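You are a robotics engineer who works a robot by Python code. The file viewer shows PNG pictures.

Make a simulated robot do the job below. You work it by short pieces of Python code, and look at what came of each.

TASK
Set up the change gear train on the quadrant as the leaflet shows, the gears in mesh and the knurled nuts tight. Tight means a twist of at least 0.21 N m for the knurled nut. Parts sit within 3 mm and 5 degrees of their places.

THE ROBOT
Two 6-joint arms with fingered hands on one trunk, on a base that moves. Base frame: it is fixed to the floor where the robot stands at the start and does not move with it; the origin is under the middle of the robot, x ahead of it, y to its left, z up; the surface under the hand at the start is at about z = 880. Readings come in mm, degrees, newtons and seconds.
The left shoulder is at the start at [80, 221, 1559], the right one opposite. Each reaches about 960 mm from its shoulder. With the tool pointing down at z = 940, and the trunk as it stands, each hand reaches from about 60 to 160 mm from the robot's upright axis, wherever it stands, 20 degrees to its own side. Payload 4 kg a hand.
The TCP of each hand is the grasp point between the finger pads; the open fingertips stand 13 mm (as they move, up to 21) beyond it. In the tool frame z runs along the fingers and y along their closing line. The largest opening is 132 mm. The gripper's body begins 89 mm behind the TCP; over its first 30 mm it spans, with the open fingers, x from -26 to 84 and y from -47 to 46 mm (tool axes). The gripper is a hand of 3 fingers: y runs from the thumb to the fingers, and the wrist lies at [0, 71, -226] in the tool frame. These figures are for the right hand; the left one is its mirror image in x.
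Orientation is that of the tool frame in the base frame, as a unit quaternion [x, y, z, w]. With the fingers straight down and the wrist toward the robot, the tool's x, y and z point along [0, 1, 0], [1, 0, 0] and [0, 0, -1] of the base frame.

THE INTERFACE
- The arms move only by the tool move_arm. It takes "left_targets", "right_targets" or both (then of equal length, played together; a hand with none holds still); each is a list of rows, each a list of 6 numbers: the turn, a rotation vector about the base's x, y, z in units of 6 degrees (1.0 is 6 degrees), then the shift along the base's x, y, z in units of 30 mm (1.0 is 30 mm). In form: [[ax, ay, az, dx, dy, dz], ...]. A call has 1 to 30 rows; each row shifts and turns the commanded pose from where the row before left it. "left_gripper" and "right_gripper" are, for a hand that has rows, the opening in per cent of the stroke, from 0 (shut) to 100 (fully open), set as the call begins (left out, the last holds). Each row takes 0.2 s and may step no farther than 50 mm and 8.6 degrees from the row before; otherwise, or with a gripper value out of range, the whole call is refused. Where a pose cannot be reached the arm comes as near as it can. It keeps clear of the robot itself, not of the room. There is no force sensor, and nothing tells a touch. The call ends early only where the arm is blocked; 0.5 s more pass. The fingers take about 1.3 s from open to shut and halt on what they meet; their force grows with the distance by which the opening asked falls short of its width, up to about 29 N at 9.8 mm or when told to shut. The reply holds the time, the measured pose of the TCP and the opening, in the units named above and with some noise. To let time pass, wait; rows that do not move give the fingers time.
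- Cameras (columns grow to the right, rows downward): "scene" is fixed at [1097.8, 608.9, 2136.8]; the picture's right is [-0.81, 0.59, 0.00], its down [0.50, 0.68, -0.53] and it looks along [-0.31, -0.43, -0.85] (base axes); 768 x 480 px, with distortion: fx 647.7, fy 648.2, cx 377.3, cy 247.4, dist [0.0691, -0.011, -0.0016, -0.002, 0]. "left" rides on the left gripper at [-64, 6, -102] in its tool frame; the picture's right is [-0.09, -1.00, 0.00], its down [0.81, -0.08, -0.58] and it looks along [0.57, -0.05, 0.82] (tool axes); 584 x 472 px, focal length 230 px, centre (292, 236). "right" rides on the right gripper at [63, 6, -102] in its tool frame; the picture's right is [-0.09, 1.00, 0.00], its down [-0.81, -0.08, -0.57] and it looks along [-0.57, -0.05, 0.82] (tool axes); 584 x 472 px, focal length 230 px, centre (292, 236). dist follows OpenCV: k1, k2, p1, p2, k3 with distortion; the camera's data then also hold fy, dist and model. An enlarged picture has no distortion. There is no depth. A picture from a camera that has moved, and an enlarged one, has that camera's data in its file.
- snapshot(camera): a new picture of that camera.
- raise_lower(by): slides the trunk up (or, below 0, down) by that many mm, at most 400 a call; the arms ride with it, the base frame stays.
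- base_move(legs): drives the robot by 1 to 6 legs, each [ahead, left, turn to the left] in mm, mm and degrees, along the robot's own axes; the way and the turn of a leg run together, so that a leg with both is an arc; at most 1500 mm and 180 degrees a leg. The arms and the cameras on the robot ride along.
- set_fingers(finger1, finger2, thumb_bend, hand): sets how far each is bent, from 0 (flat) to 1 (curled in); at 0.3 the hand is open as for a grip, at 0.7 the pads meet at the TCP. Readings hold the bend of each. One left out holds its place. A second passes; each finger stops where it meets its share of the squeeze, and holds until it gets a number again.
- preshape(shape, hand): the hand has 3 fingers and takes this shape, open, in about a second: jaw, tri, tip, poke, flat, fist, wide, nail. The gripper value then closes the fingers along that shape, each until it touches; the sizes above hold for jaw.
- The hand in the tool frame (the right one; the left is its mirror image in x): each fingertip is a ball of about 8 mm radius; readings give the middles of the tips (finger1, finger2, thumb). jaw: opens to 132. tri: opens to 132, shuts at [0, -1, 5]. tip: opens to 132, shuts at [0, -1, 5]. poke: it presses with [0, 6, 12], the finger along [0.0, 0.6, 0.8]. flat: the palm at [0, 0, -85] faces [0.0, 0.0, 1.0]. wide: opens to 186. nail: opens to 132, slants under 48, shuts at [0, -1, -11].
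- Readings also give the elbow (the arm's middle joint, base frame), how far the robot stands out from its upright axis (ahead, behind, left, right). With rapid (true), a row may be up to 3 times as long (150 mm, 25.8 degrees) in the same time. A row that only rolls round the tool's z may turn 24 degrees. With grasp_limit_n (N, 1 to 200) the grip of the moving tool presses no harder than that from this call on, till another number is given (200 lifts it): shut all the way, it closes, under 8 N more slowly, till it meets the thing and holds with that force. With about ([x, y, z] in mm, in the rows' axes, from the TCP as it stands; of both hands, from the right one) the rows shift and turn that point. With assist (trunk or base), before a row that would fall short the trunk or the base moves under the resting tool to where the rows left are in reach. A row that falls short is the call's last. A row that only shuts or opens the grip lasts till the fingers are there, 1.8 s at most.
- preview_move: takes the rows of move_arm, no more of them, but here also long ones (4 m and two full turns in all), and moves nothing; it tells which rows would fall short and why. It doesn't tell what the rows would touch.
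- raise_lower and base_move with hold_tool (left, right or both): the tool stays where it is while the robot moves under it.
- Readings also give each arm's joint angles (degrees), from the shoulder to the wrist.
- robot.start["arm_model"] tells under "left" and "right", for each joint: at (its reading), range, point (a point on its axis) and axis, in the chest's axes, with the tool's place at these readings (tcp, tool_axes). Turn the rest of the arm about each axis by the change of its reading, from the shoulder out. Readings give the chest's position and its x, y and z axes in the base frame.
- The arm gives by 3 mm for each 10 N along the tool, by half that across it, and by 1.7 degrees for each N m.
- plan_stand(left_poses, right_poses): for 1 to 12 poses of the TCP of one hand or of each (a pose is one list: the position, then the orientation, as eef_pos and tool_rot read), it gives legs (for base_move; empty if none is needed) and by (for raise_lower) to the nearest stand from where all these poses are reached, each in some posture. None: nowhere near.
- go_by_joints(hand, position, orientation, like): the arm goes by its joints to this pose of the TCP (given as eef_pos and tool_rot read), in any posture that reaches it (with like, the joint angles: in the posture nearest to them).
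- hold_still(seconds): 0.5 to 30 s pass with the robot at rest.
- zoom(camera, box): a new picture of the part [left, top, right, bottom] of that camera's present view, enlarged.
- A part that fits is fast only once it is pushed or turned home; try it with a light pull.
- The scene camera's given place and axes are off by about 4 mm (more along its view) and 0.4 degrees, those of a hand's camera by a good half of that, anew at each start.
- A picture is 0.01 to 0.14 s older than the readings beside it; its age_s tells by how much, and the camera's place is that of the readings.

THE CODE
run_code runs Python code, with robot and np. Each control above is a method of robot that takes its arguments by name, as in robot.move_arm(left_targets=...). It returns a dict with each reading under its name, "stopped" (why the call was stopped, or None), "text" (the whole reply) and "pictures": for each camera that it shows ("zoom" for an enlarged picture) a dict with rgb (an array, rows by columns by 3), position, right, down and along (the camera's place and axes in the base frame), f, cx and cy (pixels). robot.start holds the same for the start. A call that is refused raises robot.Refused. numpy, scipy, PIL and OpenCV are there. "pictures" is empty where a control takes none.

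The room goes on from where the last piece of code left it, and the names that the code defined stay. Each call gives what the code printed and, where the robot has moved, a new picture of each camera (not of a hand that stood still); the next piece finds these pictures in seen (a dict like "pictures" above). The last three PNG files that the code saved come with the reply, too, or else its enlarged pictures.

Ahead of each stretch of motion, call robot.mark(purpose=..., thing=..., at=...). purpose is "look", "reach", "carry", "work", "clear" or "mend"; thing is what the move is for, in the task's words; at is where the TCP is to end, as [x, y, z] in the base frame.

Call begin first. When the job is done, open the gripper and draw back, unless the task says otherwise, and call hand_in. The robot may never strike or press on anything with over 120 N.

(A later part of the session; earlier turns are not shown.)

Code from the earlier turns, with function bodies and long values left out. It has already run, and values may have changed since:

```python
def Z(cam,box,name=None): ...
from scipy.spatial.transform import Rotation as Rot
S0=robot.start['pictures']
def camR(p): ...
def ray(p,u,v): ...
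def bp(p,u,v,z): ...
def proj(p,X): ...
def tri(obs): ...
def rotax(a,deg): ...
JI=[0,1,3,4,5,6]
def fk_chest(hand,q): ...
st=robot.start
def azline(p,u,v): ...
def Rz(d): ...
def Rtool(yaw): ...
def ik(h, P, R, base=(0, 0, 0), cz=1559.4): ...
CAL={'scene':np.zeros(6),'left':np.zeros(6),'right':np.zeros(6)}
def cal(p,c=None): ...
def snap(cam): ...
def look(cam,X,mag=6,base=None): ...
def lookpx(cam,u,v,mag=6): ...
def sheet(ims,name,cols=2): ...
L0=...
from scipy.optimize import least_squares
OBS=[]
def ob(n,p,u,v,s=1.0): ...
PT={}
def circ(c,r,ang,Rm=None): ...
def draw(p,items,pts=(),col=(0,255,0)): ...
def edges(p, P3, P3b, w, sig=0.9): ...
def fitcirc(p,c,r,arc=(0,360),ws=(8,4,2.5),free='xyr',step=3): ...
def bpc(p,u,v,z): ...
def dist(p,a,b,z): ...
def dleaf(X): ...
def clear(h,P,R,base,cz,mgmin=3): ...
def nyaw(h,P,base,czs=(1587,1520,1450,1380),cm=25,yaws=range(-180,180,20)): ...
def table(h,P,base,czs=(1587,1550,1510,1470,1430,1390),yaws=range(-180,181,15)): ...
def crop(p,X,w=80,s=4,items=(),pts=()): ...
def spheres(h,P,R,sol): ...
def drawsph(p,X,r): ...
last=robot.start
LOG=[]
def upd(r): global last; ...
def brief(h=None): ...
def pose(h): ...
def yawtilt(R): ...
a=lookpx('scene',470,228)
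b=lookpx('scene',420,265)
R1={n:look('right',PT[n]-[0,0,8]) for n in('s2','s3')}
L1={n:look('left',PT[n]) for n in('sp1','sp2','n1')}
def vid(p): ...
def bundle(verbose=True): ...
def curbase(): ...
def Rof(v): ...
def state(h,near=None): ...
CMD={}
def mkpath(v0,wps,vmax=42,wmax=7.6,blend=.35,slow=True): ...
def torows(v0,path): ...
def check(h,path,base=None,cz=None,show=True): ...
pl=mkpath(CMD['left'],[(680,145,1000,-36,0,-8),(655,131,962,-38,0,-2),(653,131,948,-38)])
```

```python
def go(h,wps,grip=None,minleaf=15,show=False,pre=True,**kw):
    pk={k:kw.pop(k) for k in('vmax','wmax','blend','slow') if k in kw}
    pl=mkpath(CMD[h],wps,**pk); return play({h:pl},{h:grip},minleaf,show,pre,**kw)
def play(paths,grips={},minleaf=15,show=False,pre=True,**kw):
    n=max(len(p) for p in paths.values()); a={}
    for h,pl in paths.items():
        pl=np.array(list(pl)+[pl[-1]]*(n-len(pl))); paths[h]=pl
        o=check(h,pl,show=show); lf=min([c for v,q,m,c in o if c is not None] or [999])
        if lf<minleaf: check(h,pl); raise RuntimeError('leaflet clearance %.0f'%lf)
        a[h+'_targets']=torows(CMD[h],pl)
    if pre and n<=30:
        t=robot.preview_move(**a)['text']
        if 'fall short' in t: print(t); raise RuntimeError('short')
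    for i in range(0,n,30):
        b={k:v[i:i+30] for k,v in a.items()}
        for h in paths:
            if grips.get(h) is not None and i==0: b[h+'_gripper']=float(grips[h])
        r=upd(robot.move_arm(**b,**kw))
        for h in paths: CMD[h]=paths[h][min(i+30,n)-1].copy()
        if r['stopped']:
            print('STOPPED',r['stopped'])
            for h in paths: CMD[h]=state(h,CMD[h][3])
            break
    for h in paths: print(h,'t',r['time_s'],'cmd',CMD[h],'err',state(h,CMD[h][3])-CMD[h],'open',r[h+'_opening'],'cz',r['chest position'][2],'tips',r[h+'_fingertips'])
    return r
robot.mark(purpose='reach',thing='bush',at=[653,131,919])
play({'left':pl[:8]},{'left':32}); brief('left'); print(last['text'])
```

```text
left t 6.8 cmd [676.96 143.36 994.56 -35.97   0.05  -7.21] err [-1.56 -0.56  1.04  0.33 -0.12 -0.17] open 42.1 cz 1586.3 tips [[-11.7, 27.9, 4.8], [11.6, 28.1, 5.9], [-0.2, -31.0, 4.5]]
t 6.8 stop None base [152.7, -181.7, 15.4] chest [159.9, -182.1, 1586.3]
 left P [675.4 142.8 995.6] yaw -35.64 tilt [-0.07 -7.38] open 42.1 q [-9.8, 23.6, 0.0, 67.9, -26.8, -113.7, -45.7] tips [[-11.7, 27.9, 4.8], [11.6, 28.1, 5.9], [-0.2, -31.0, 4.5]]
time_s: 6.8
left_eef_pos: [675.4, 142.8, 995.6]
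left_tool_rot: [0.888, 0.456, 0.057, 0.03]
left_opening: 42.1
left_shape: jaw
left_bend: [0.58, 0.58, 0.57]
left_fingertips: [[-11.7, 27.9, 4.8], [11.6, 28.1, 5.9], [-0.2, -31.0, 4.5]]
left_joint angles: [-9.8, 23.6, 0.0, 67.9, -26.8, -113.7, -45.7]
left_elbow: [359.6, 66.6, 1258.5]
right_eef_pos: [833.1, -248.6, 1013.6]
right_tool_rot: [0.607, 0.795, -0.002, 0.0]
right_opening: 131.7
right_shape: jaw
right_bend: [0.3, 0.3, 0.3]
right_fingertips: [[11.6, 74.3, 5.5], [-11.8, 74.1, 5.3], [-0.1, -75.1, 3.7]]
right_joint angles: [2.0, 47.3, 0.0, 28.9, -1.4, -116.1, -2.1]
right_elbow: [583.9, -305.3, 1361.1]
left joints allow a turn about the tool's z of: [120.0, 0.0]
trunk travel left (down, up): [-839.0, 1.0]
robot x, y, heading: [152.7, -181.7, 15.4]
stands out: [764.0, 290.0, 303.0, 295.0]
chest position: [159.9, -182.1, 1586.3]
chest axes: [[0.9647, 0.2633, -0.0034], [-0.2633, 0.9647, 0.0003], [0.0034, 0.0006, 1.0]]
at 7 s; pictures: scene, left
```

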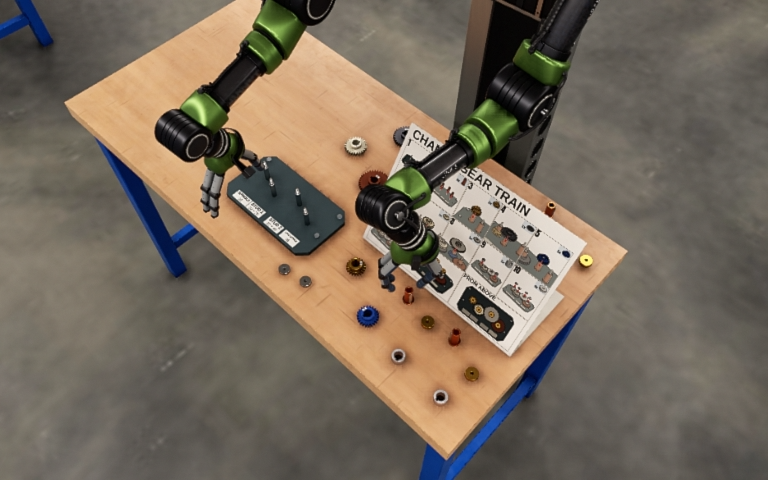

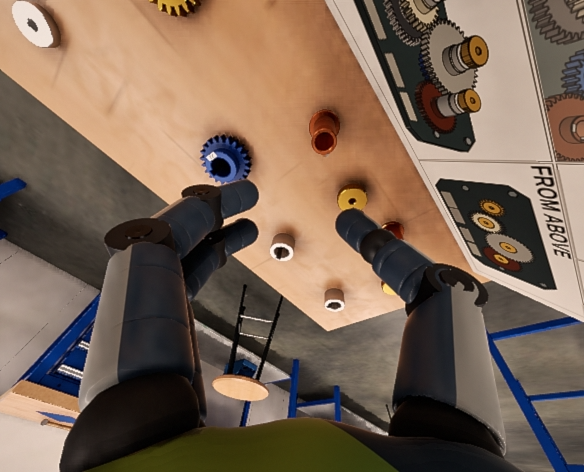

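```python
def tipsW(h):
    P,R=pose(h); return [P+R@np.array(t) for t in last[h+'_fingertips']]
def drawtips(p,h):
    im=drawsph(p,tipsW(h),[8,8,8]); return im
L2=dict(b0=look('left',[653,131,905]),f=lookpx('left',235,215),t=lookpx('left',355,222),sp1=look('left',PT['sp1']),sp2=look('left',PT['sp2']),lf=lookpx('left',455,75,4),corner=look('left',PT['corner']),w2=lookpx('left',35,25))
sheet([draw(L2['b0'],[([653,131,925],9)]),drawtips(L2['f'],'left'),drawtips(L2['t'],'left'),draw(L2['sp1'],[],[PT['sp1']]),draw(L2['sp2'],[],[PT['sp2'],PT['corner']]),L2['lf']],'a',3)
P,R=pose('left'); s1_=look('scene',P+[0,0,-20]); sheet([drawtips(s1_,'left')],'b')
```

```text
at 7 s; pictures: a.png, b.png
```

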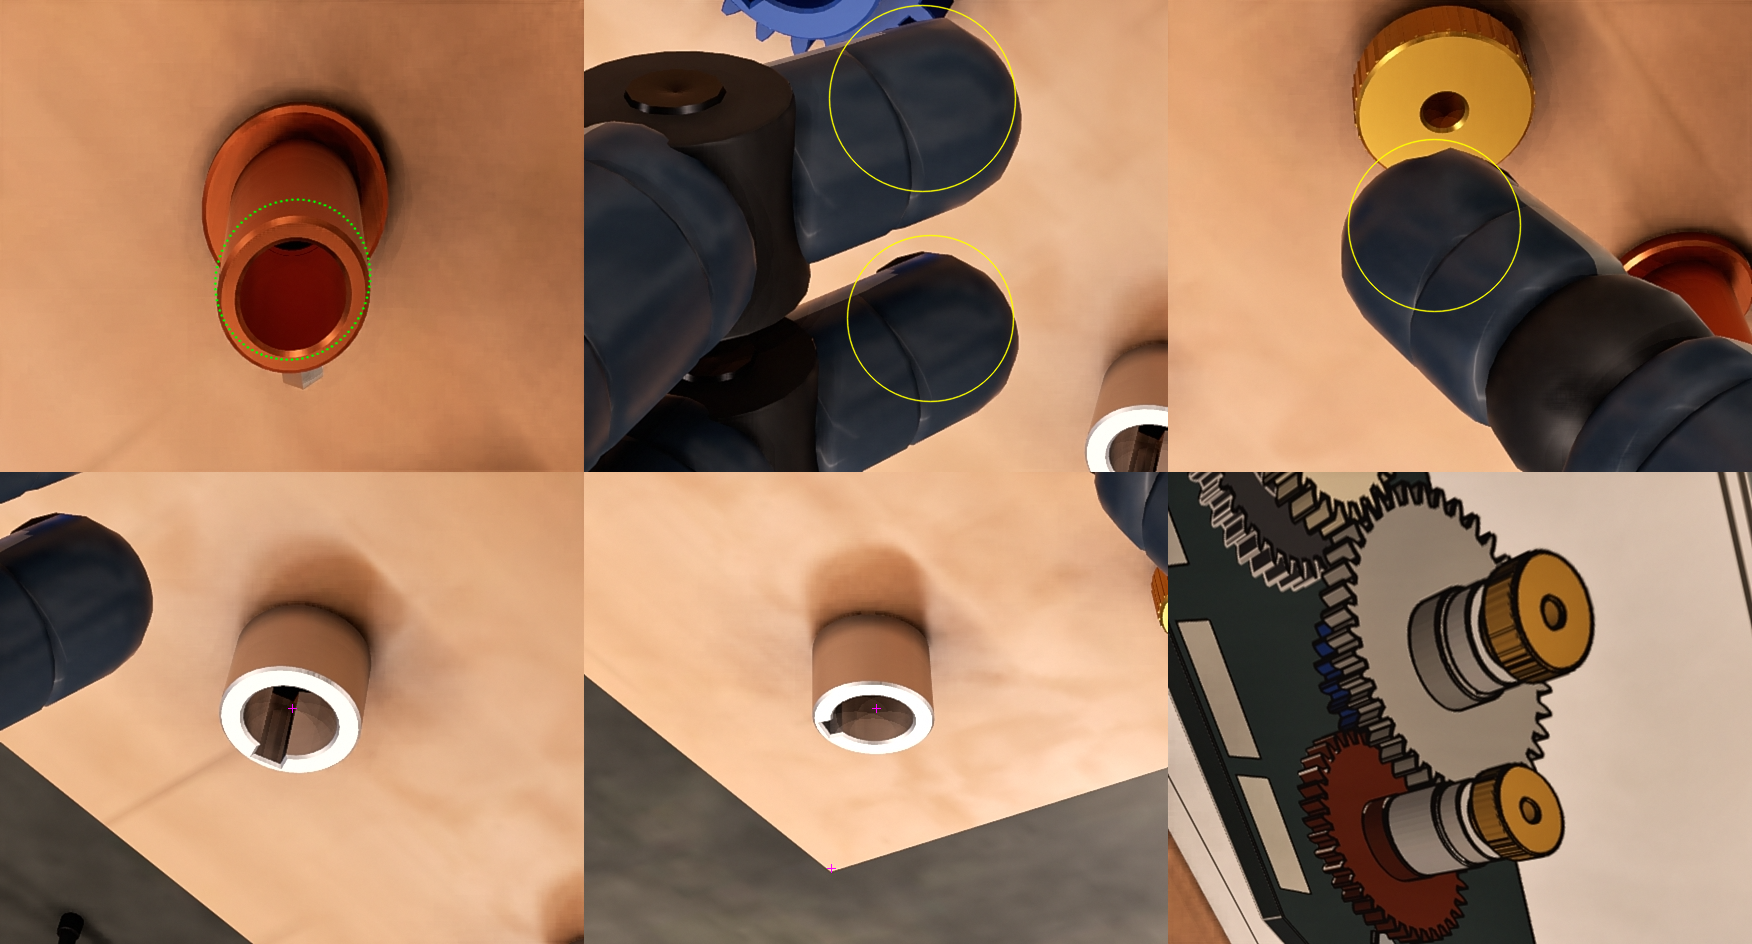

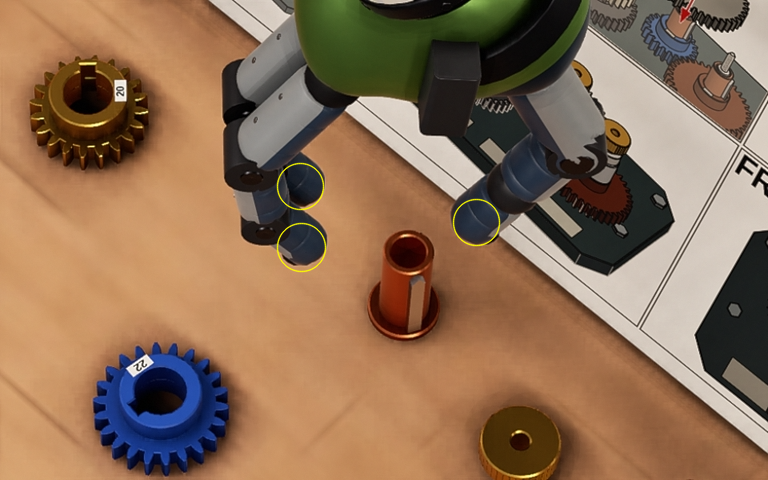

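```python
def obcirc(n,p,c,r,s=1.0,**kw):
    o=fitcirc(p,c,r,**kw); u,v=proj(cal(p),o[0]); ob(n,p,u,v,s); print(n,p['cam'],o[0],'r %.2f res %.2f n %d'%o[1:]); return o
obcirc('b0',L0['b0'],[653,131,924.5],6.2,s=1.5,ws=(10,5,3));obcirc('b0',L2['b0'],bpc(L2['b0'],293,294,924.5),6.2,s=1.5);obcirc('b0',s1_,bpc(s1_,408,252,924.5),6.2,ws=(4,3,2))
obcirc('sp1',L2['sp1'],bpc(L2['sp1'],290,720-472,898.7),9.2,s=1.5,ws=(6,4,2.5));obcirc('sp2',L2['sp2'],bpc(L2['sp2'],873-584,718-472,898.7),9.2,s=1.5,ws=(5,3,2.5))
ob('corner',L2['sp2'],832-584,871-472,2); ob('n1',L2['t'],1444-1168,111,2); ob('n1',s1_,520,440,1)
V=bundle(); print(V)
```

```text
b0 left [652.58 130.63 924.5 ] r 6.48 res 0.66 n 95
b0 left [653.65 132.43 924.5 ] r 6.46 res 0.36 n 102
b0 scene [653.04 130.87 924.5 ] r 6.26 res 0.23 n 120
sp1 left [755.02 228.38 898.7 ] r 9.26 res 0.35 n 110
sp2 left [740.87 346.43 898.7 ] r 9.11 res 0.30 n 106
{'scene': array([ 2.09, -0.11,  6.7 , -0.09,  0.24,  0.17]), 'left': array([-2.59,  0.65, -1.29,  0.03,  0.04,  0.04]), 'right': array([ 0.42,  0.55,  0.4 , -0.01,  0.06, -0.02])}
{'b0': [654.4, 130.8, 924.8], 'bolt': [695.7, -369.0, 895.5], 'corner': [793.6, 432.6, 879.8], 'g36': [528.4, -164.3, 899.6], 'l2a': [781.7, -224.3, 892.7], 'l2b': [803.3, -220.5, 892.7], 'n1': [658.3, 201.3, 896.0], 'n2': [658.5, 342.0, 896.0], 'pc1': [675.4, -368.0, 892.4], 'pc2': [700.9, -385.7, 892.4], 's1': [728.0, -321.8, 955.6], 's2': [741.9, -270.8, 955.6], 's3': [708.8, -213.4, 955.6], 's4': [724.2, -157.0, 955.6], 'sp1': [754.3, 225.5, 899.8], 'sp2': [740.2, 342.6, 899.8]}
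rms 0.40406458124274264 max 1.5264265304506455
{('left', np.float64(630.8), np.float64(87.9), np.float64(1093.6)): array([ 0.04, -0.24,  0.04,  0.03,  0.02,  0.01]), ('left', np.float64(684.9), np.float64(155.7), np.float64(1121.0)): array([-0.36,  0.37,  0.2 , -0.02, -0.1 ,  0.04]), ('left', np.float64(774.4), np.float64(149.5), np.float64(1149.6)): array([ 0.15, -0.06, -0.29,  0.  ,  0.09, -0.03]), ('right', np.float64(642.9), np.float64(-177.6), np.float64(1088.5)): array([ 0.02,  0.08, -0.14,  0.01,  0.01, -0.01]), ('right', np.float64(821.6), np.float64(-184.5), np.float64(1117.2)): array([ 0.01, -0.04,  0.15, -0.01,  0.01,  0.01])}
at 7 s; pictures: none, as the robot has not moved
```

```python
def sync(h,k=1.0):
    CMD[h]=CMD[h]+k*(state(h,CMD[h][3])-CMD[h])
def ydir(yaw): return Rz(yaw)@np.array([1.,0,0])
def totool(h,X):
    P,R=pose(h); return R.T@(np.array(X)-P)
sync('left',.8)
g=PT['b0']-1.5*ydir(-35)
go('left',[(g[0]+1,g[1],962,-37,0,-2),(g[0],g[1],945,-36),(g[0],g[1],919,-35)],vmax=25)
p=look('left',PT['b0']); o=fitcirc(p,PT['b0'],6.25,ws=(20,8,3)); o2=fitcirc(p,o[0]-[0,0,.6],9,ws=(6,3)); print(o,o2,totool('left',o[0]),totool('left',o2[0]))
p3=look('left',PT['b0']-[0,0,10],3)
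sheet([draw(p,[o[:2],o2[:2]]),drawtips(p3,'left')],'a')
```

```text
left t 8.4 cmd [653.12 131.67 919.   -35.     0.     0.  ] err [ 0.68 -2.27  0.3  -0.23 -0.15  0.05] open 42.4 cz 1586.3 tips [[-11.7, 27.9, 4.8], [11.8, 28.4, 5.0], [-0.2, -31.0, 4.5]]
numpy/_core/fromnumeric.py:3860: RuntimeWarning: Mean of empty slice.
  return _methods._mean(a, axis=axis, dtype=dtype,
numpy/_core/_methods.py:144: RuntimeWarning: invalid value encountered in scalar divide
  ret = ret.dtype.type(ret / rcount)
(array([654.35, 130.81, 924.75]), np.float64(6.25), nan, 0) (array([654.35, 130.81, 924.15]), np.float64(9.0), nan, 0) [ 1.45 -0.36 -5.46] [ 1.45 -0.36 -4.86]
at 8 s; pictures: scene, left, a.png
```

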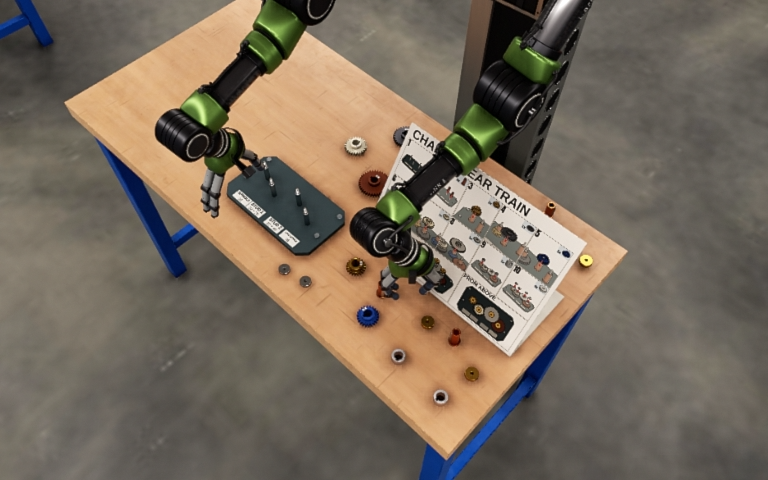

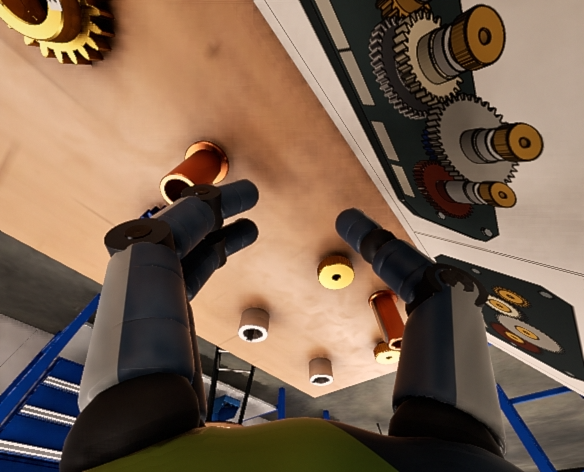

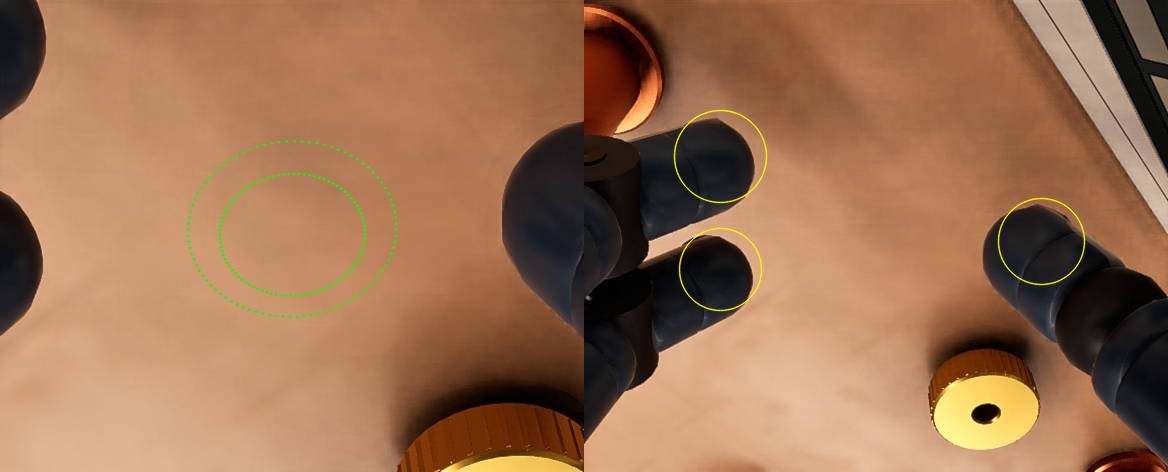

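```python
brief('left')
a=lookpx('scene',400,290); b=lookpx('left',195,175,4); f=snap('left')
sheet([drawtips(a,'left'),b,f],'a',3)
for r in LOG[-2:]: print(r['text'][:400])
```

```text
t 8.4 stop None base [152.7, -181.7, 15.4] chest [159.4, -182.3, 1586.3]
 left P [653.8 129.4 919.3] yaw -35.23 tilt [-0.15  0.05] open 42.4 q [-11.2, 29.4, 0.0, 44.6, -24.9, -105.4, -39.3] tips [[-11.7, 27.9, 4.8], [11.8, 28.4, 5.0], [-0.2, -31.0, 4.5]]
time_s: 6.8
left_eef_pos: [675.4, 142.8, 995.6]
left_tool_rot: [0.888, 0.456, 0.057, 0.03]
left_opening: 42.1
left_shape: jaw
left_bend: [0.58, 0.58, 0.57]
left_fingertips: [[-11.7, 27.9, 4.8], [11.6, 28.1, 5.9], [-0.2, -31.0, 4.5]]
left_joint angles: [-9.8, 23.6, 0.0, 67.9, -26.8, -113.7, -45.7]
left_elbow: [359.6, 66.6, 1258.5]
right_eef_pos: [833.1, -248.6, 1013.6]
right_tool_rot: [0.607, 0.795
time_s: 8.4
left_eef_pos: [653.8, 129.4, 919.3]
left_tool_rot: [0.888, 0.46, -0.001, 0.001]
left_opening: 42.4
left_shape: jaw
left_bend: [0.58, 0.58, 0.57]
left_fingertips: [[-11.7, 27.9, 4.8], [11.8, 28.4, 5.0], [-0.2, -31.0, 4.5]]
left_joint angles: [-11.2, 29.4, 0.0, 44.6, -24.9, -105.4, -39.3]
left_elbow: [390.8, 64.0, 1278.8]
right_eef_pos: [832.7, -248.7, 1013.8]
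right_tool_rot: [0.607, 0.7
at 8 s; pictures: none, as the robot has not moved
```

```python
sheet([drawtips(a,'left')],'a');sheet([b,f],'b')
```

```text
at 8 s; pictures: a.png, b.png
```

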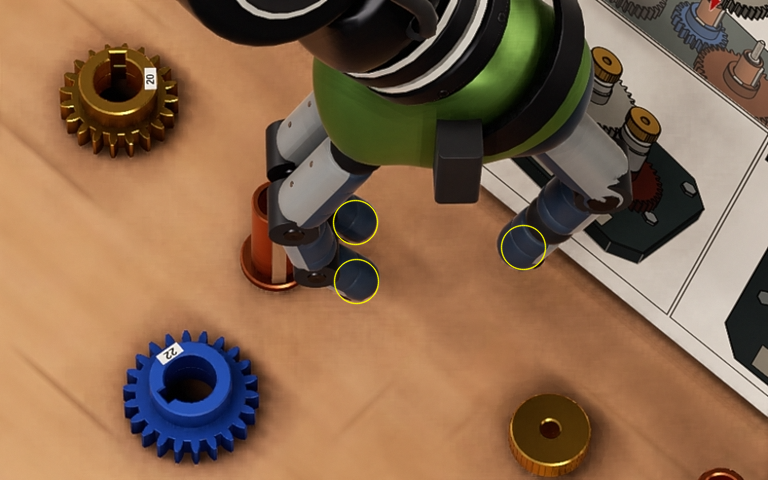

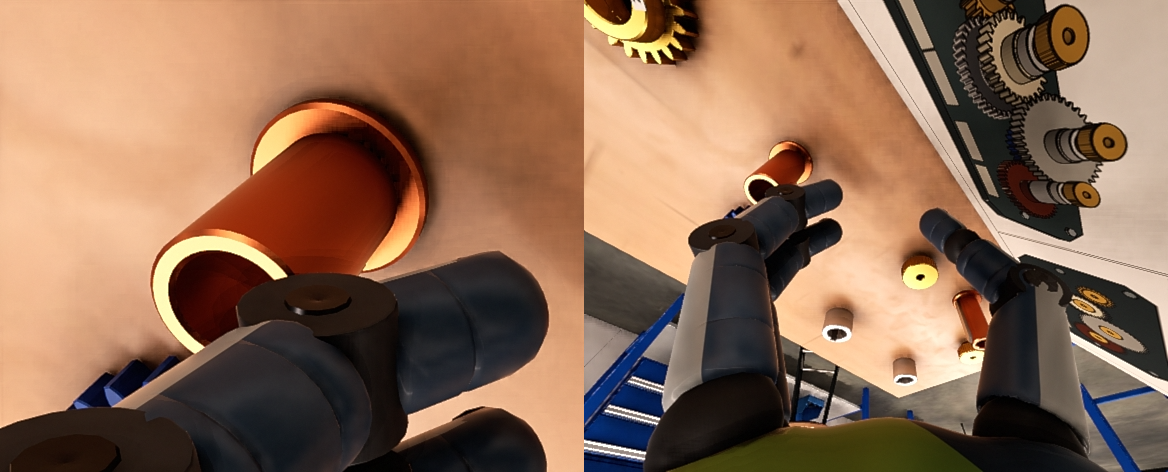

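```python
P6,R6=np.array(LOG[-2]['left_eef_pos']),Rot.from_quat(LOG[-2]['left_tool_rot']).as_matrix()
v0=np.r_[P6,yawtilt(R6)[0],yawtilt(R6)[1]]
pp=mkpath(v0,[(g[0]+1,g[1],962,-37,0,-2),(g[0],g[1],945,-36),(g[0],g[1],919,-35)],vmax=25);print(g);print(pp);print(np.array(torows(v0,pp)))
o=fitcirc(b,bpc(b,225,298,924.8),6.3,ws=(15,8,3));print(o,totool('left',o[0]))
o2=fitcirc(a,bpc(a,275,258,883),13,ws=(6,3));print(o2,totool('left',o2[0]))
sheet([draw(b,[o[:2],(o[0],9),(o[0]-[0,0,41.5],13)]),draw(a,[o2[:2]])],'a')
```

```text
[653.12 131.67 924.75]
[[669.3  139.61 985.96 -36.03  -0.05  -5.84]
 [658.2  133.8  968.44 -36.74  -0.01  -3.03]
 [653.32 131.67 948.08 -36.19   0.    -0.4 ]
 [653.12 131.67 926.54 -35.29   0.     0.  ]
 [653.12 131.67 919.   -35.     0.     0.  ]]
[[ 0.01  0.26 -0.06 -0.2  -0.11 -0.32]
 [ 0.02  0.47 -0.12 -0.37 -0.19 -0.58]
 [-0.    0.44  0.09 -0.16 -0.07 -0.68]
 [-0.    0.07  0.15 -0.01  0.   -0.72]
 [ 0.    0.    0.05  0.    0.   -0.25]]
(array([693.79,  85.25, 924.8 ]), np.float64(6.784173710052397), 0.16178097463321867, 82) [-13.    58.14  -5.42]
(array([691.59,  84.6 , 883.  ]), np.float64(12.532501972654527), 0.6372521624133336, 68) [-14.69  56.68  36.39]
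at 8 s; pictures: a.png
```

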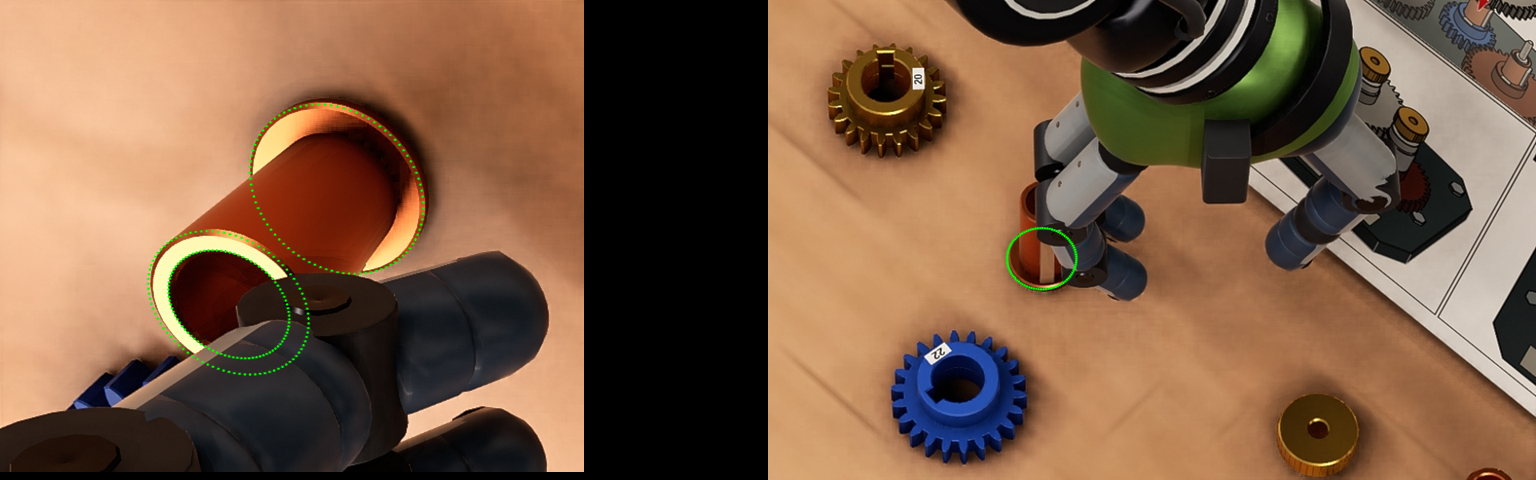

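```python
OBS[:]=[((o[0]+'_old' if o[0]=='b0' else o[0]),)+o[1:] for o in OBS]; PT['b0_old']=PT.pop('b0')
bnow=np.array([692.3,85.0,924.8])
print('key',bpc(a,279,283,884)-bnow)
sync('left',.6)
yw=-40; g=bnow-1.5*ydir(yw)
wps=[(652,132,952,-37),(g[0],g[1],952,yw),(g[0],g[1],919,yw)]
pl=mkpath(CMD['left'],wps,vmax=25,blend=.3); check('left',pl)
robot.mark(purpose='mend',thing='bush',at=[g[0],g[1],919])
play({'left':pl})
p=look('left',bnow); o=fitcirc(p,bnow,6.25,ws=(20,8,3)); o2=fitcirc(p,o[0]-[0,0,.6],9,ws=(6,3)); print(o,o2,totool('left',o[0]),totool('left',o2[0]))
p3=look('left',bnow-[0,0,10],3)
sheet([draw(p,[o[:2],o2[:2]]),drawtips(p3,'left')],'a')
```

```text
key [  4.03   9.37 -40.8 ]
[653. 131. 932. -36.  -0.   0.] ([-12.0, 28.0, 48.0, -26.0, -108.0, -41.0], 'margin 7 leaf 27')
[658. 125. 952. -37.  -0.   0.] ([-12.0, 28.0, 53.0, -27.0, -111.0, -43.0], 'margin 4 leaf 30')
[673. 107. 952. -39.   0.   0.] ([-14.0, 31.0, 47.0, -26.0, -109.0, -41.0], 'margin 6 leaf 40')
[689.  89. 950. -40.   0.   0.] ([-16.0, 35.0, 40.0, -25.0, -107.0, -39.0], 'margin 8 leaf 55')
[691.  86. 927. -40.   0.   0.] ([-17.0, 40.0, 26.0, -24.0, -99.0, -36.0], 'margin 16 leaf 71')
[691.  86. 919. -40.   0.   0.] ([-17.0, 45.0, 16.0, -24.0, -94.0, -33.0], 'margin 14 leaf 67')
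left t 10.2 cmd [691.15  85.96 919.   -40.     0.     0.  ] err [ 2.35  1.04  0.6   0.05  0.05 -0.1 ] open 43.0 cz 1586.2 tips [[-12.1, 29.2, 4.6], [11.8, 28.4, 5.0], [-0.2, -31.0, 4.5]]
(array([692.74,  85.51, 924.8 ]), np.float64(6.851362584387846), 0.23146560923202592, 120) (array([692.68,  85.4 , 924.2 ]), np.float64(8.977234927640827), 0.4849903595459976, 115) [-1.62  0.38 -5.2 ] [-1.74  0.4  -4.6 ]
at 10 s; pictures: scene, left, a.png
```

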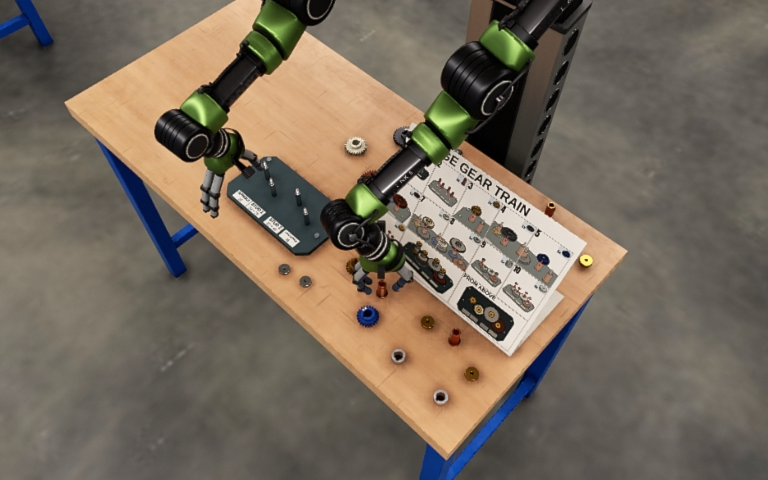

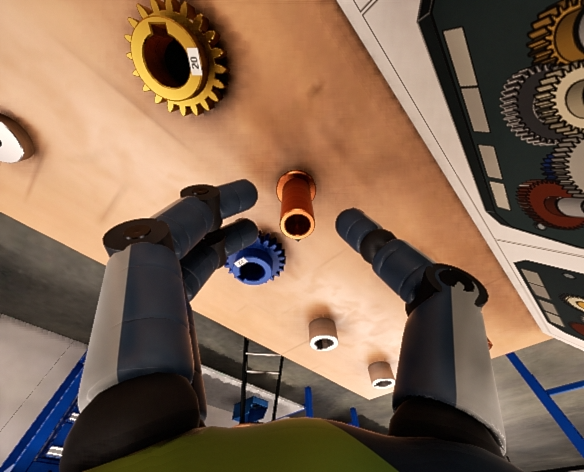

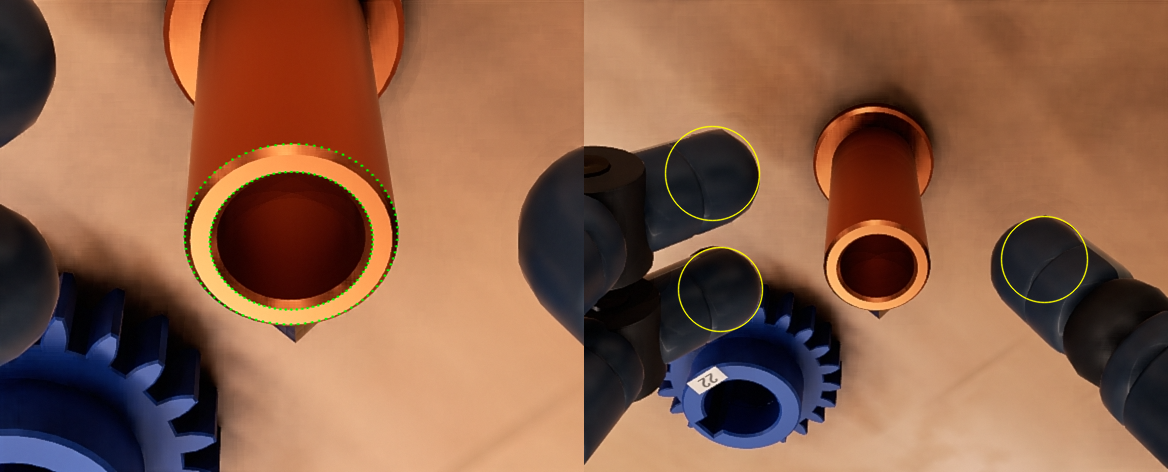

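```python
def mount(samples):
    Rs=[];ts=[]
    for p,P,q in samples:
        R=Rot.from_quat(q).as_matrix(); Rs.append(Rot.from_matrix(R.T@camR(p).T)); ts.append(R.T@(np.array(p['position'])-P))
    return Rot.concatenate(Rs).mean().as_matrix(),np.mean(ts,0),np.std(ts,0)
def rd(r,h): return np.array(r[h+'_eef_pos']),r[h+'_tool_rot']
MT={'left':mount([(S0['left'],*rd(st,'left')),(L1['sp1'],*rd(LOG[1],'left')),(L2['b0'],*rd(LOG[2],'left')),(b,*rd(LOG[3],'left')),(p,*rd(LOG[4],'left'))]),
    'right':mount([(S0['right'],*rd(st,'right')),(R1['s2'],*rd(LOG[1],'right'))])}
print(MT)
def tpose(p):
    Rm,tm,_=MT[p['cam']]; U,_,Vt=np.linalg.svd(camR(p).T); R=U@Vt@Rm.T
    return np.array(p['position'])-R@tm,R
def tt(p,X): P,R=tpose(p); return R.T@(np.array(X)-P)
def tw(p,x): P,R=tpose(p); return P+R@np.array(x,float)
def nudge(h,d,dyaw=0,dt=(0,0),grip=None,**kw):
    v=CMD[h]+np.r_[d,dyaw,dt]; return go(h,[v],grip=grip,pre=False,**kw)
def grip(h,pct,lim=None):
    kw={} if lim is None else dict(grasp_limit_n=lim)
    r=upd(robot.move_arm(**{h+'_targets':[[0]*6],h+'_gripper':pct},**kw)); print('grip t',r['time_s'],r[h+'_opening'],r[h+'_fingertips'],r['stopped']); return r
sync('left',.7)
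x=tt(p,o[0]); print(x); P,R=tpose(p)
robot.mark(purpose='reach',thing='bush',at=[692,86,919])
nudge('left',R@[x[0],x[1]-1.5,0])
p=look('left',bnow); o=fitcirc(p,bnow,6.85,ws=(10,5,3)); print(tt(p,o[0]),o[1:])
```

```text
{'left': (array([[-0.09,  0.82,  0.57],
       [-1.  , -0.07, -0.05],
       [-0.  , -0.57,  0.82]]), array([ -63.32,    6.82, -102.7 ]), array([0.66, 0.42, 0.6 ])), 'right': (array([[-0.09, -0.82, -0.57],
       [ 1.  , -0.08, -0.05],
       [ 0.  , -0.57,  0.82]]), array([  64.41,    5.12, -103.25]), array([0.41, 0.19, 0.06]))}
[-1.63  0.84 -5.95]
left t 11.0 cmd [691.24  85.86 919.42 -39.96   0.03  -0.07] err [-1.34  0.94 -0.02  0.02  0.01 -0.03] open 43.0 cz 1586.2 tips [[-12.1, 29.2, 4.6], [11.8, 28.4, 5.0], [-0.2, -31.0, 4.5]]
[ 0.25  2.47 -7.04] (np.float64(6.790014292294465), 0.22370737025922366, 120)
at 11 s; pictures: scene, 114_zoom.png
```

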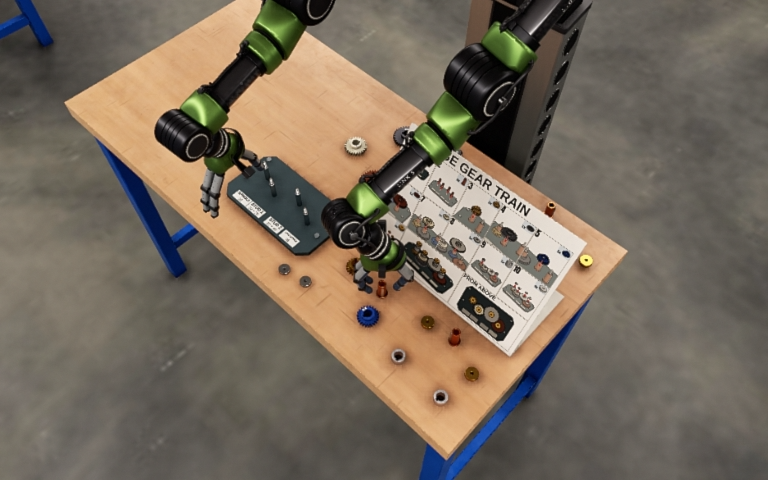

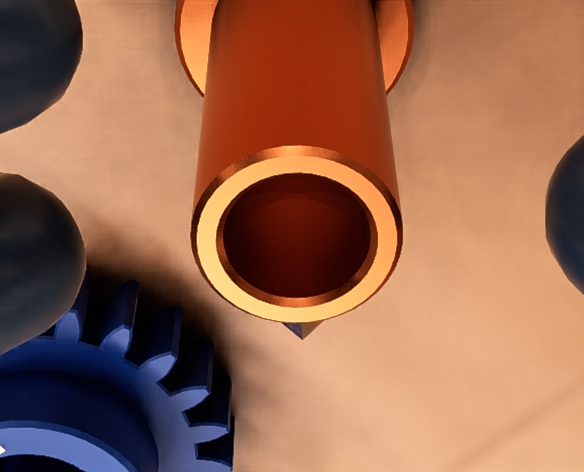

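```python
MT['left']=(MT['left'][0],np.array([-63.6,6.4,-102.4]),0);MT['right']=(MT['right'][0],np.array([63.4,5.6,-102.5]),0)
print('reading',pose('left')[0],'cmd',CMD['left'])
q=last['pictures']['left'];print('with reply',tpose(q)[0],q['age_s'])
print('zoom',tpose(p)[0],p['age_s'])
for i in range(3):
    q=snap('left');print(tpose(q)[0],yawtilt(tpose(q)[1]),q['age_s'])
p=look('left',bnow); o=fitcirc(p,bnow,6.85,ws=(10,5,3)); print(tt(p,o[0]),o)
print(tpose(b)[0],LOG[3]['left_eef_pos'])
```

```text
reading [689.9  86.8 919.4] cmd [691.24  85.86 919.42 -39.96   0.03  -0.07]
Traceback (most recent call last):
  File "code35", line 4, in <module>
    q=last['pictures']['left'];print('with reply',tpose(q)[0],q['age_s'])
      ~~~~~~~~~~~~~~~~^^^^^^^^
KeyError: 'left'
at 11 s; pictures: none, as the robot has not moved
```

```python
print(last['pictures'].keys())
print('zoom',tpose(p)[0],p['age_s'])
for i in range(3):
    q=snap('left');print(tpose(q)[0],yawtilt(tpose(q)[1]),q['age_s'])
p=look('left',bnow); o=fitcirc(p,bnow,6.85,ws=(10,5,3)); print(tt(p,o[0]),o)
print(tpose(b)[0],LOG[3]['left_eef_pos'])
print(last['text'])
```

```text
dict_keys([])
zoom [690.8   87.06 918.06] 0.025
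[690.8   87.06 918.06] (np.float64(-39.96641247389864), array([ 0.11, -0.08])) 0.025
[690.8   87.06 918.06] (np.float64(-39.96641247389864), array([ 0.11, -0.08])) 0.025
[690.8   87.06 918.06] (np.float64(-39.96641247389864), array([ 0.11, -0.08])) 0.025
[-0.03  2.05 -6.74] (array([692.34,  85.7 , 924.8 ]), np.float64(6.790532506291296), 0.22873838410068825, 120)
[655.18 129.61 920.73] [653.8, 129.4, 919.3]
time_s: 11.0
left_eef_pos: [689.9, 86.8, 919.4]
left_tool_rot: [0.906, 0.423, 0.001, 0.0]
left_opening: 43.0
left_shape: jaw
left_bend: [0.57, 0.58, 0.57]
left_fingertips: [[-12.1, 29.2, 4.6], [11.8, 28.4, 5.0], [-0.2, -31.0, 4.5]]
left_joint angles: [-16.4, 40.7, 0.0, 24.0, -24.2, -97.0, -34.8]
left_elbow: [446.7, 41.9, 1324.9]
right_eef_pos: [833.2, -248.7, 1013.6]
right_tool_rot: [0.607, 0.795, -0.002, 0.0]
right_opening: 131.7
right_shape: jaw
right_bend: [0.3, 0.3, 0.3]
right_fingertips: [[11.6, 74.3, 5.5], [-11.8, 74.1, 5.3], [-0.1, -75.1, 3.7]]
right_joint angles: [2.0, 47.2, 0.0, 29.0, -1.4, -116.2, -2.1]
right_elbow: [583.9, -305.3, 1361.1]
left joints allow a turn about the tool's z of: [130.0, 0.0]
trunk travel left (down, up): [-839.0, 1.0]
robot x, y, heading: [152.7, -181.7, 15.4]
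stands out: [764.0, 290.0, 309.0, 296.0]
chest position: [161.8, -182.0, 1586.2]
chest axes: [[0.9647, 0.2632, -0.0035], [-0.2632, 0.9647, 0.0004], [0.0035, 0.0005, 1.0]]
at 11 s; pictures: 120_zoom.png
```

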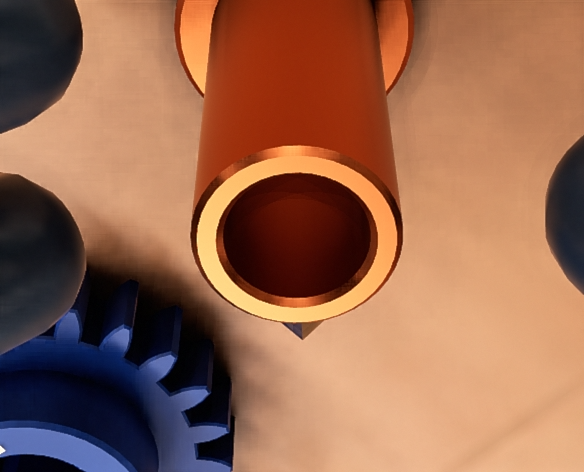

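```python
def tiltR(t): return Rot.from_rotvec(np.radians([t[0],t[1],0])).as_matrix()
def fitmodel(pics,circles,c,tilt=(0,0),free=(0,1,2),ws=(8,4,2.5),prior=None,step=3,extra=None):
    # circles: (r,dz,(a0,a1) or None, [pic indices]); x=(cx,cy,cz,tx,ty)
    if isinstance(pics,dict): pics=[pics]
    x=np.r_[c,tilt].astype(float); free=list(free); qs=[cal(p) for p in pics]
    def pts(x,ci,ang): Rm=tiltR(x[3:]); return circ(x[:3]+Rm@[0,0,ci[1]],ci[0],ang,Rm)
    for w in ws:
        D=[]
        for ci in circles:
            arc=ci[2] if len(ci)>2 and ci[2] is not None else (0,360); ang=np.arange(arc[0],arc[1],step)
            for k,p in enumerate(pics):
                if len(ci)>3 and k not in ci[3]: continue
                E,n,ok,g=edges(p,pts(x,ci,ang),pts(x,ci,ang+.5),w)
                if ok.sum()>2: D.append((k,ci,ang[ok],E[ok],n[ok]))
        def f(z):
            y=x.copy(); y[free]=z
            r=[((np.atleast_2d(proj(qs[k],pts(y,ci,a)))-E)*n).sum(1) for k,ci,a,E,n in D]
            if prior is not None: r.append(prior(y))
            return np.concatenate(r)
        s=least_squares(f,x[free],loss='cauchy',f_scale=max(.5,w/5)); x[free]=s.x
    i=0;info=[]
    for k,ci,a,E,n in D: info.append('%.1f:%d/%.2f'%(ci[0],len(a),np.median(abs(s.fun[i:i+len(a)])))); i+=len(a)
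    return x,' '.join(info)
def drawmodel(p,circles,x,pts=()):
    Rm=tiltR(x[3:]); return draw(p,[(x[:3]+Rm@[0,0,ci[1]],ci[0],Rm) for ci in circles],pts)
def camaz(p,X): d=cal(p)['position']-np.array(X); return np.degrees(np.arctan2(d[1],d[0]))
pf=look('left',bnow-[0,0,42]); az=camaz(p,bnow)
x,inf=fitmodel([p],[(6.87,0),(9,-.6,(az-100,az+100))],o[0]);print(x,inf,tt(p,x[:3]))
for r_,dz in[(6.87,0),(8.4,0),(6.25,-.6)]: print(fitcirc(p,x[:3]+[0,0,dz],r_,free='r',ws=(3,2)))
for dz in(-41,-42,-44.4): print(dz,fitcirc(pf,x[:3]+[0,0,dz],13,arc=(az-110,az+110),ws=(12,4,2),free='xyr'))
sheet([drawmodel(pf,[(13,-41.6),(12.4,-41),(9,-41),(13,-44.4)],x),pf],'a')
```

```text
[692.59  86.08 924.07   0.     0.  ] 6.9:120/0.29 9.0:66/0.40 [ 0.42  2.   -6.01]
(array([692.59,  86.08, 924.07]), np.float64(6.842967770417157), 0.24486358893802823, 120)
(array([692.59,  86.08, 924.07]), np.float64(8.46838235767096), 0.23271131668887213, 119)
(array([692.59,  86.08, 923.47]), np.float64(6.270023771573252), 0.19105582554903888, 86)
-41 (array([692.05,  85.41, 883.07]), np.float64(12.587902421094572), 0.37967479017855643, 48)
-42 (array([692.3 ,  85.79, 882.07]), np.float64(12.676376086921762), 0.37200477940855037, 47)
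-44.4 (array([692.9 ,  86.72, 879.67]), np.float64(12.889577140067871), 0.3168398379137794, 44)
at 11 s; pictures: a.png
```

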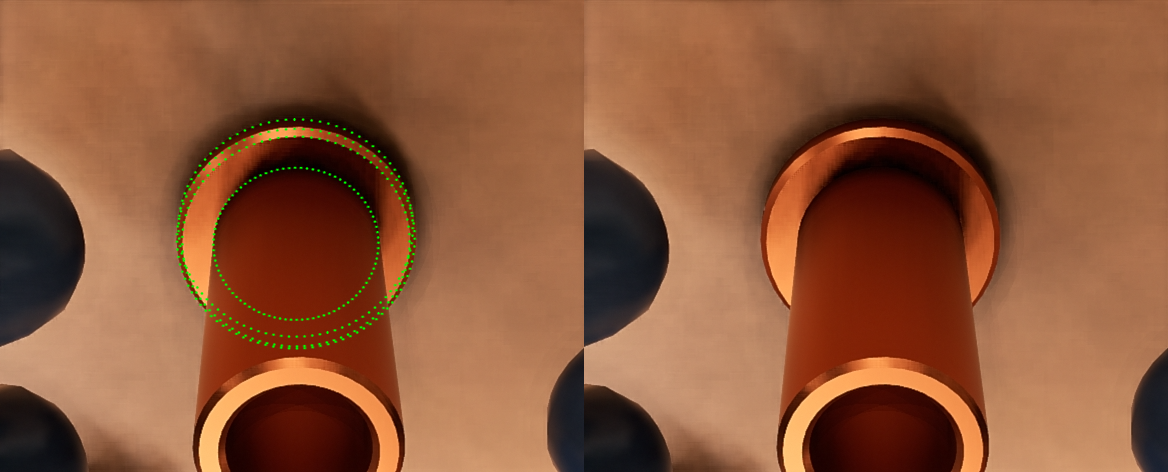

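```python
def bushmodel(az): return [(6.85,0,None,[0]),(8.45,0,None,[0]),(12.42,-41,(az-105,az+105),[1])]
def meas_bush(h,xt,tilt_t=None,ws=(10,5,2.5)):
    b=snap(h); c=tw(b,xt); P,R=tpose(b); az=camaz(b,c); t0=yawtilt(R)[1]
    p=look(h,c,base=b); pf=look(h,c+R[:,2]*41,base=b); M=bushmodel(az)
    x,_=fitmodel([p],M[:2],c,t0,ws=ws); x,inf=fitmodel([p,pf],M,x[:3],t0,free=(0,1,2,3,4),ws=(8,4,2.5))
    bot=x[:3]+tiltR(x[3:])@[0,0,-45]
    print('bush top',x[:3],'tilt',x[3:],'tool top',tt(p,x[:3]),'tool bottom',tt(p,bot),inf,'| pic TCP',P,t0)
    return x,tt(p,x[:3]),tt(p,bot),[drawmodel(p,M[:2],x),drawmodel(pf,M[2:],x)]
x,xt,xb,ims=meas_bush('left',[0.4,2,-6])
grip('left',0,12)
x,xt,xb,ims=meas_bush('left',xt); sheet(ims+[lookpx('left',292,215,3)],'a',3)
```

```text
bush top [692.61  86.08 924.09] tilt [0.05 0.06] tool top [ 0.43  2.01 -6.03] tool bottom [ 0.32  1.95 38.97] 6.8:120/0.25 8.4:119/0.25 12.4:70/0.25 | pic TCP [690.8   87.06 918.06] [ 0.11 -0.08]
grip t 13.4 11.1 [[-11.6, 11.7, 5.1], [12.4, 9.2, 5.0], [0.0, -13.2, 2.9]] None
bush top [692.61  85.57 924.94] tilt [1.11 0.94] tool top [-0.23  1.99 -7.08] tool bottom [-0.15  0.84 37.91] 6.8:120/0.42 8.4:120/0.38 12.4:30/1.24 | pic TCP [691.24  87.04 917.86] [ 0.1  -0.11]
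at 13 s; pictures: scene, left, a.png
```

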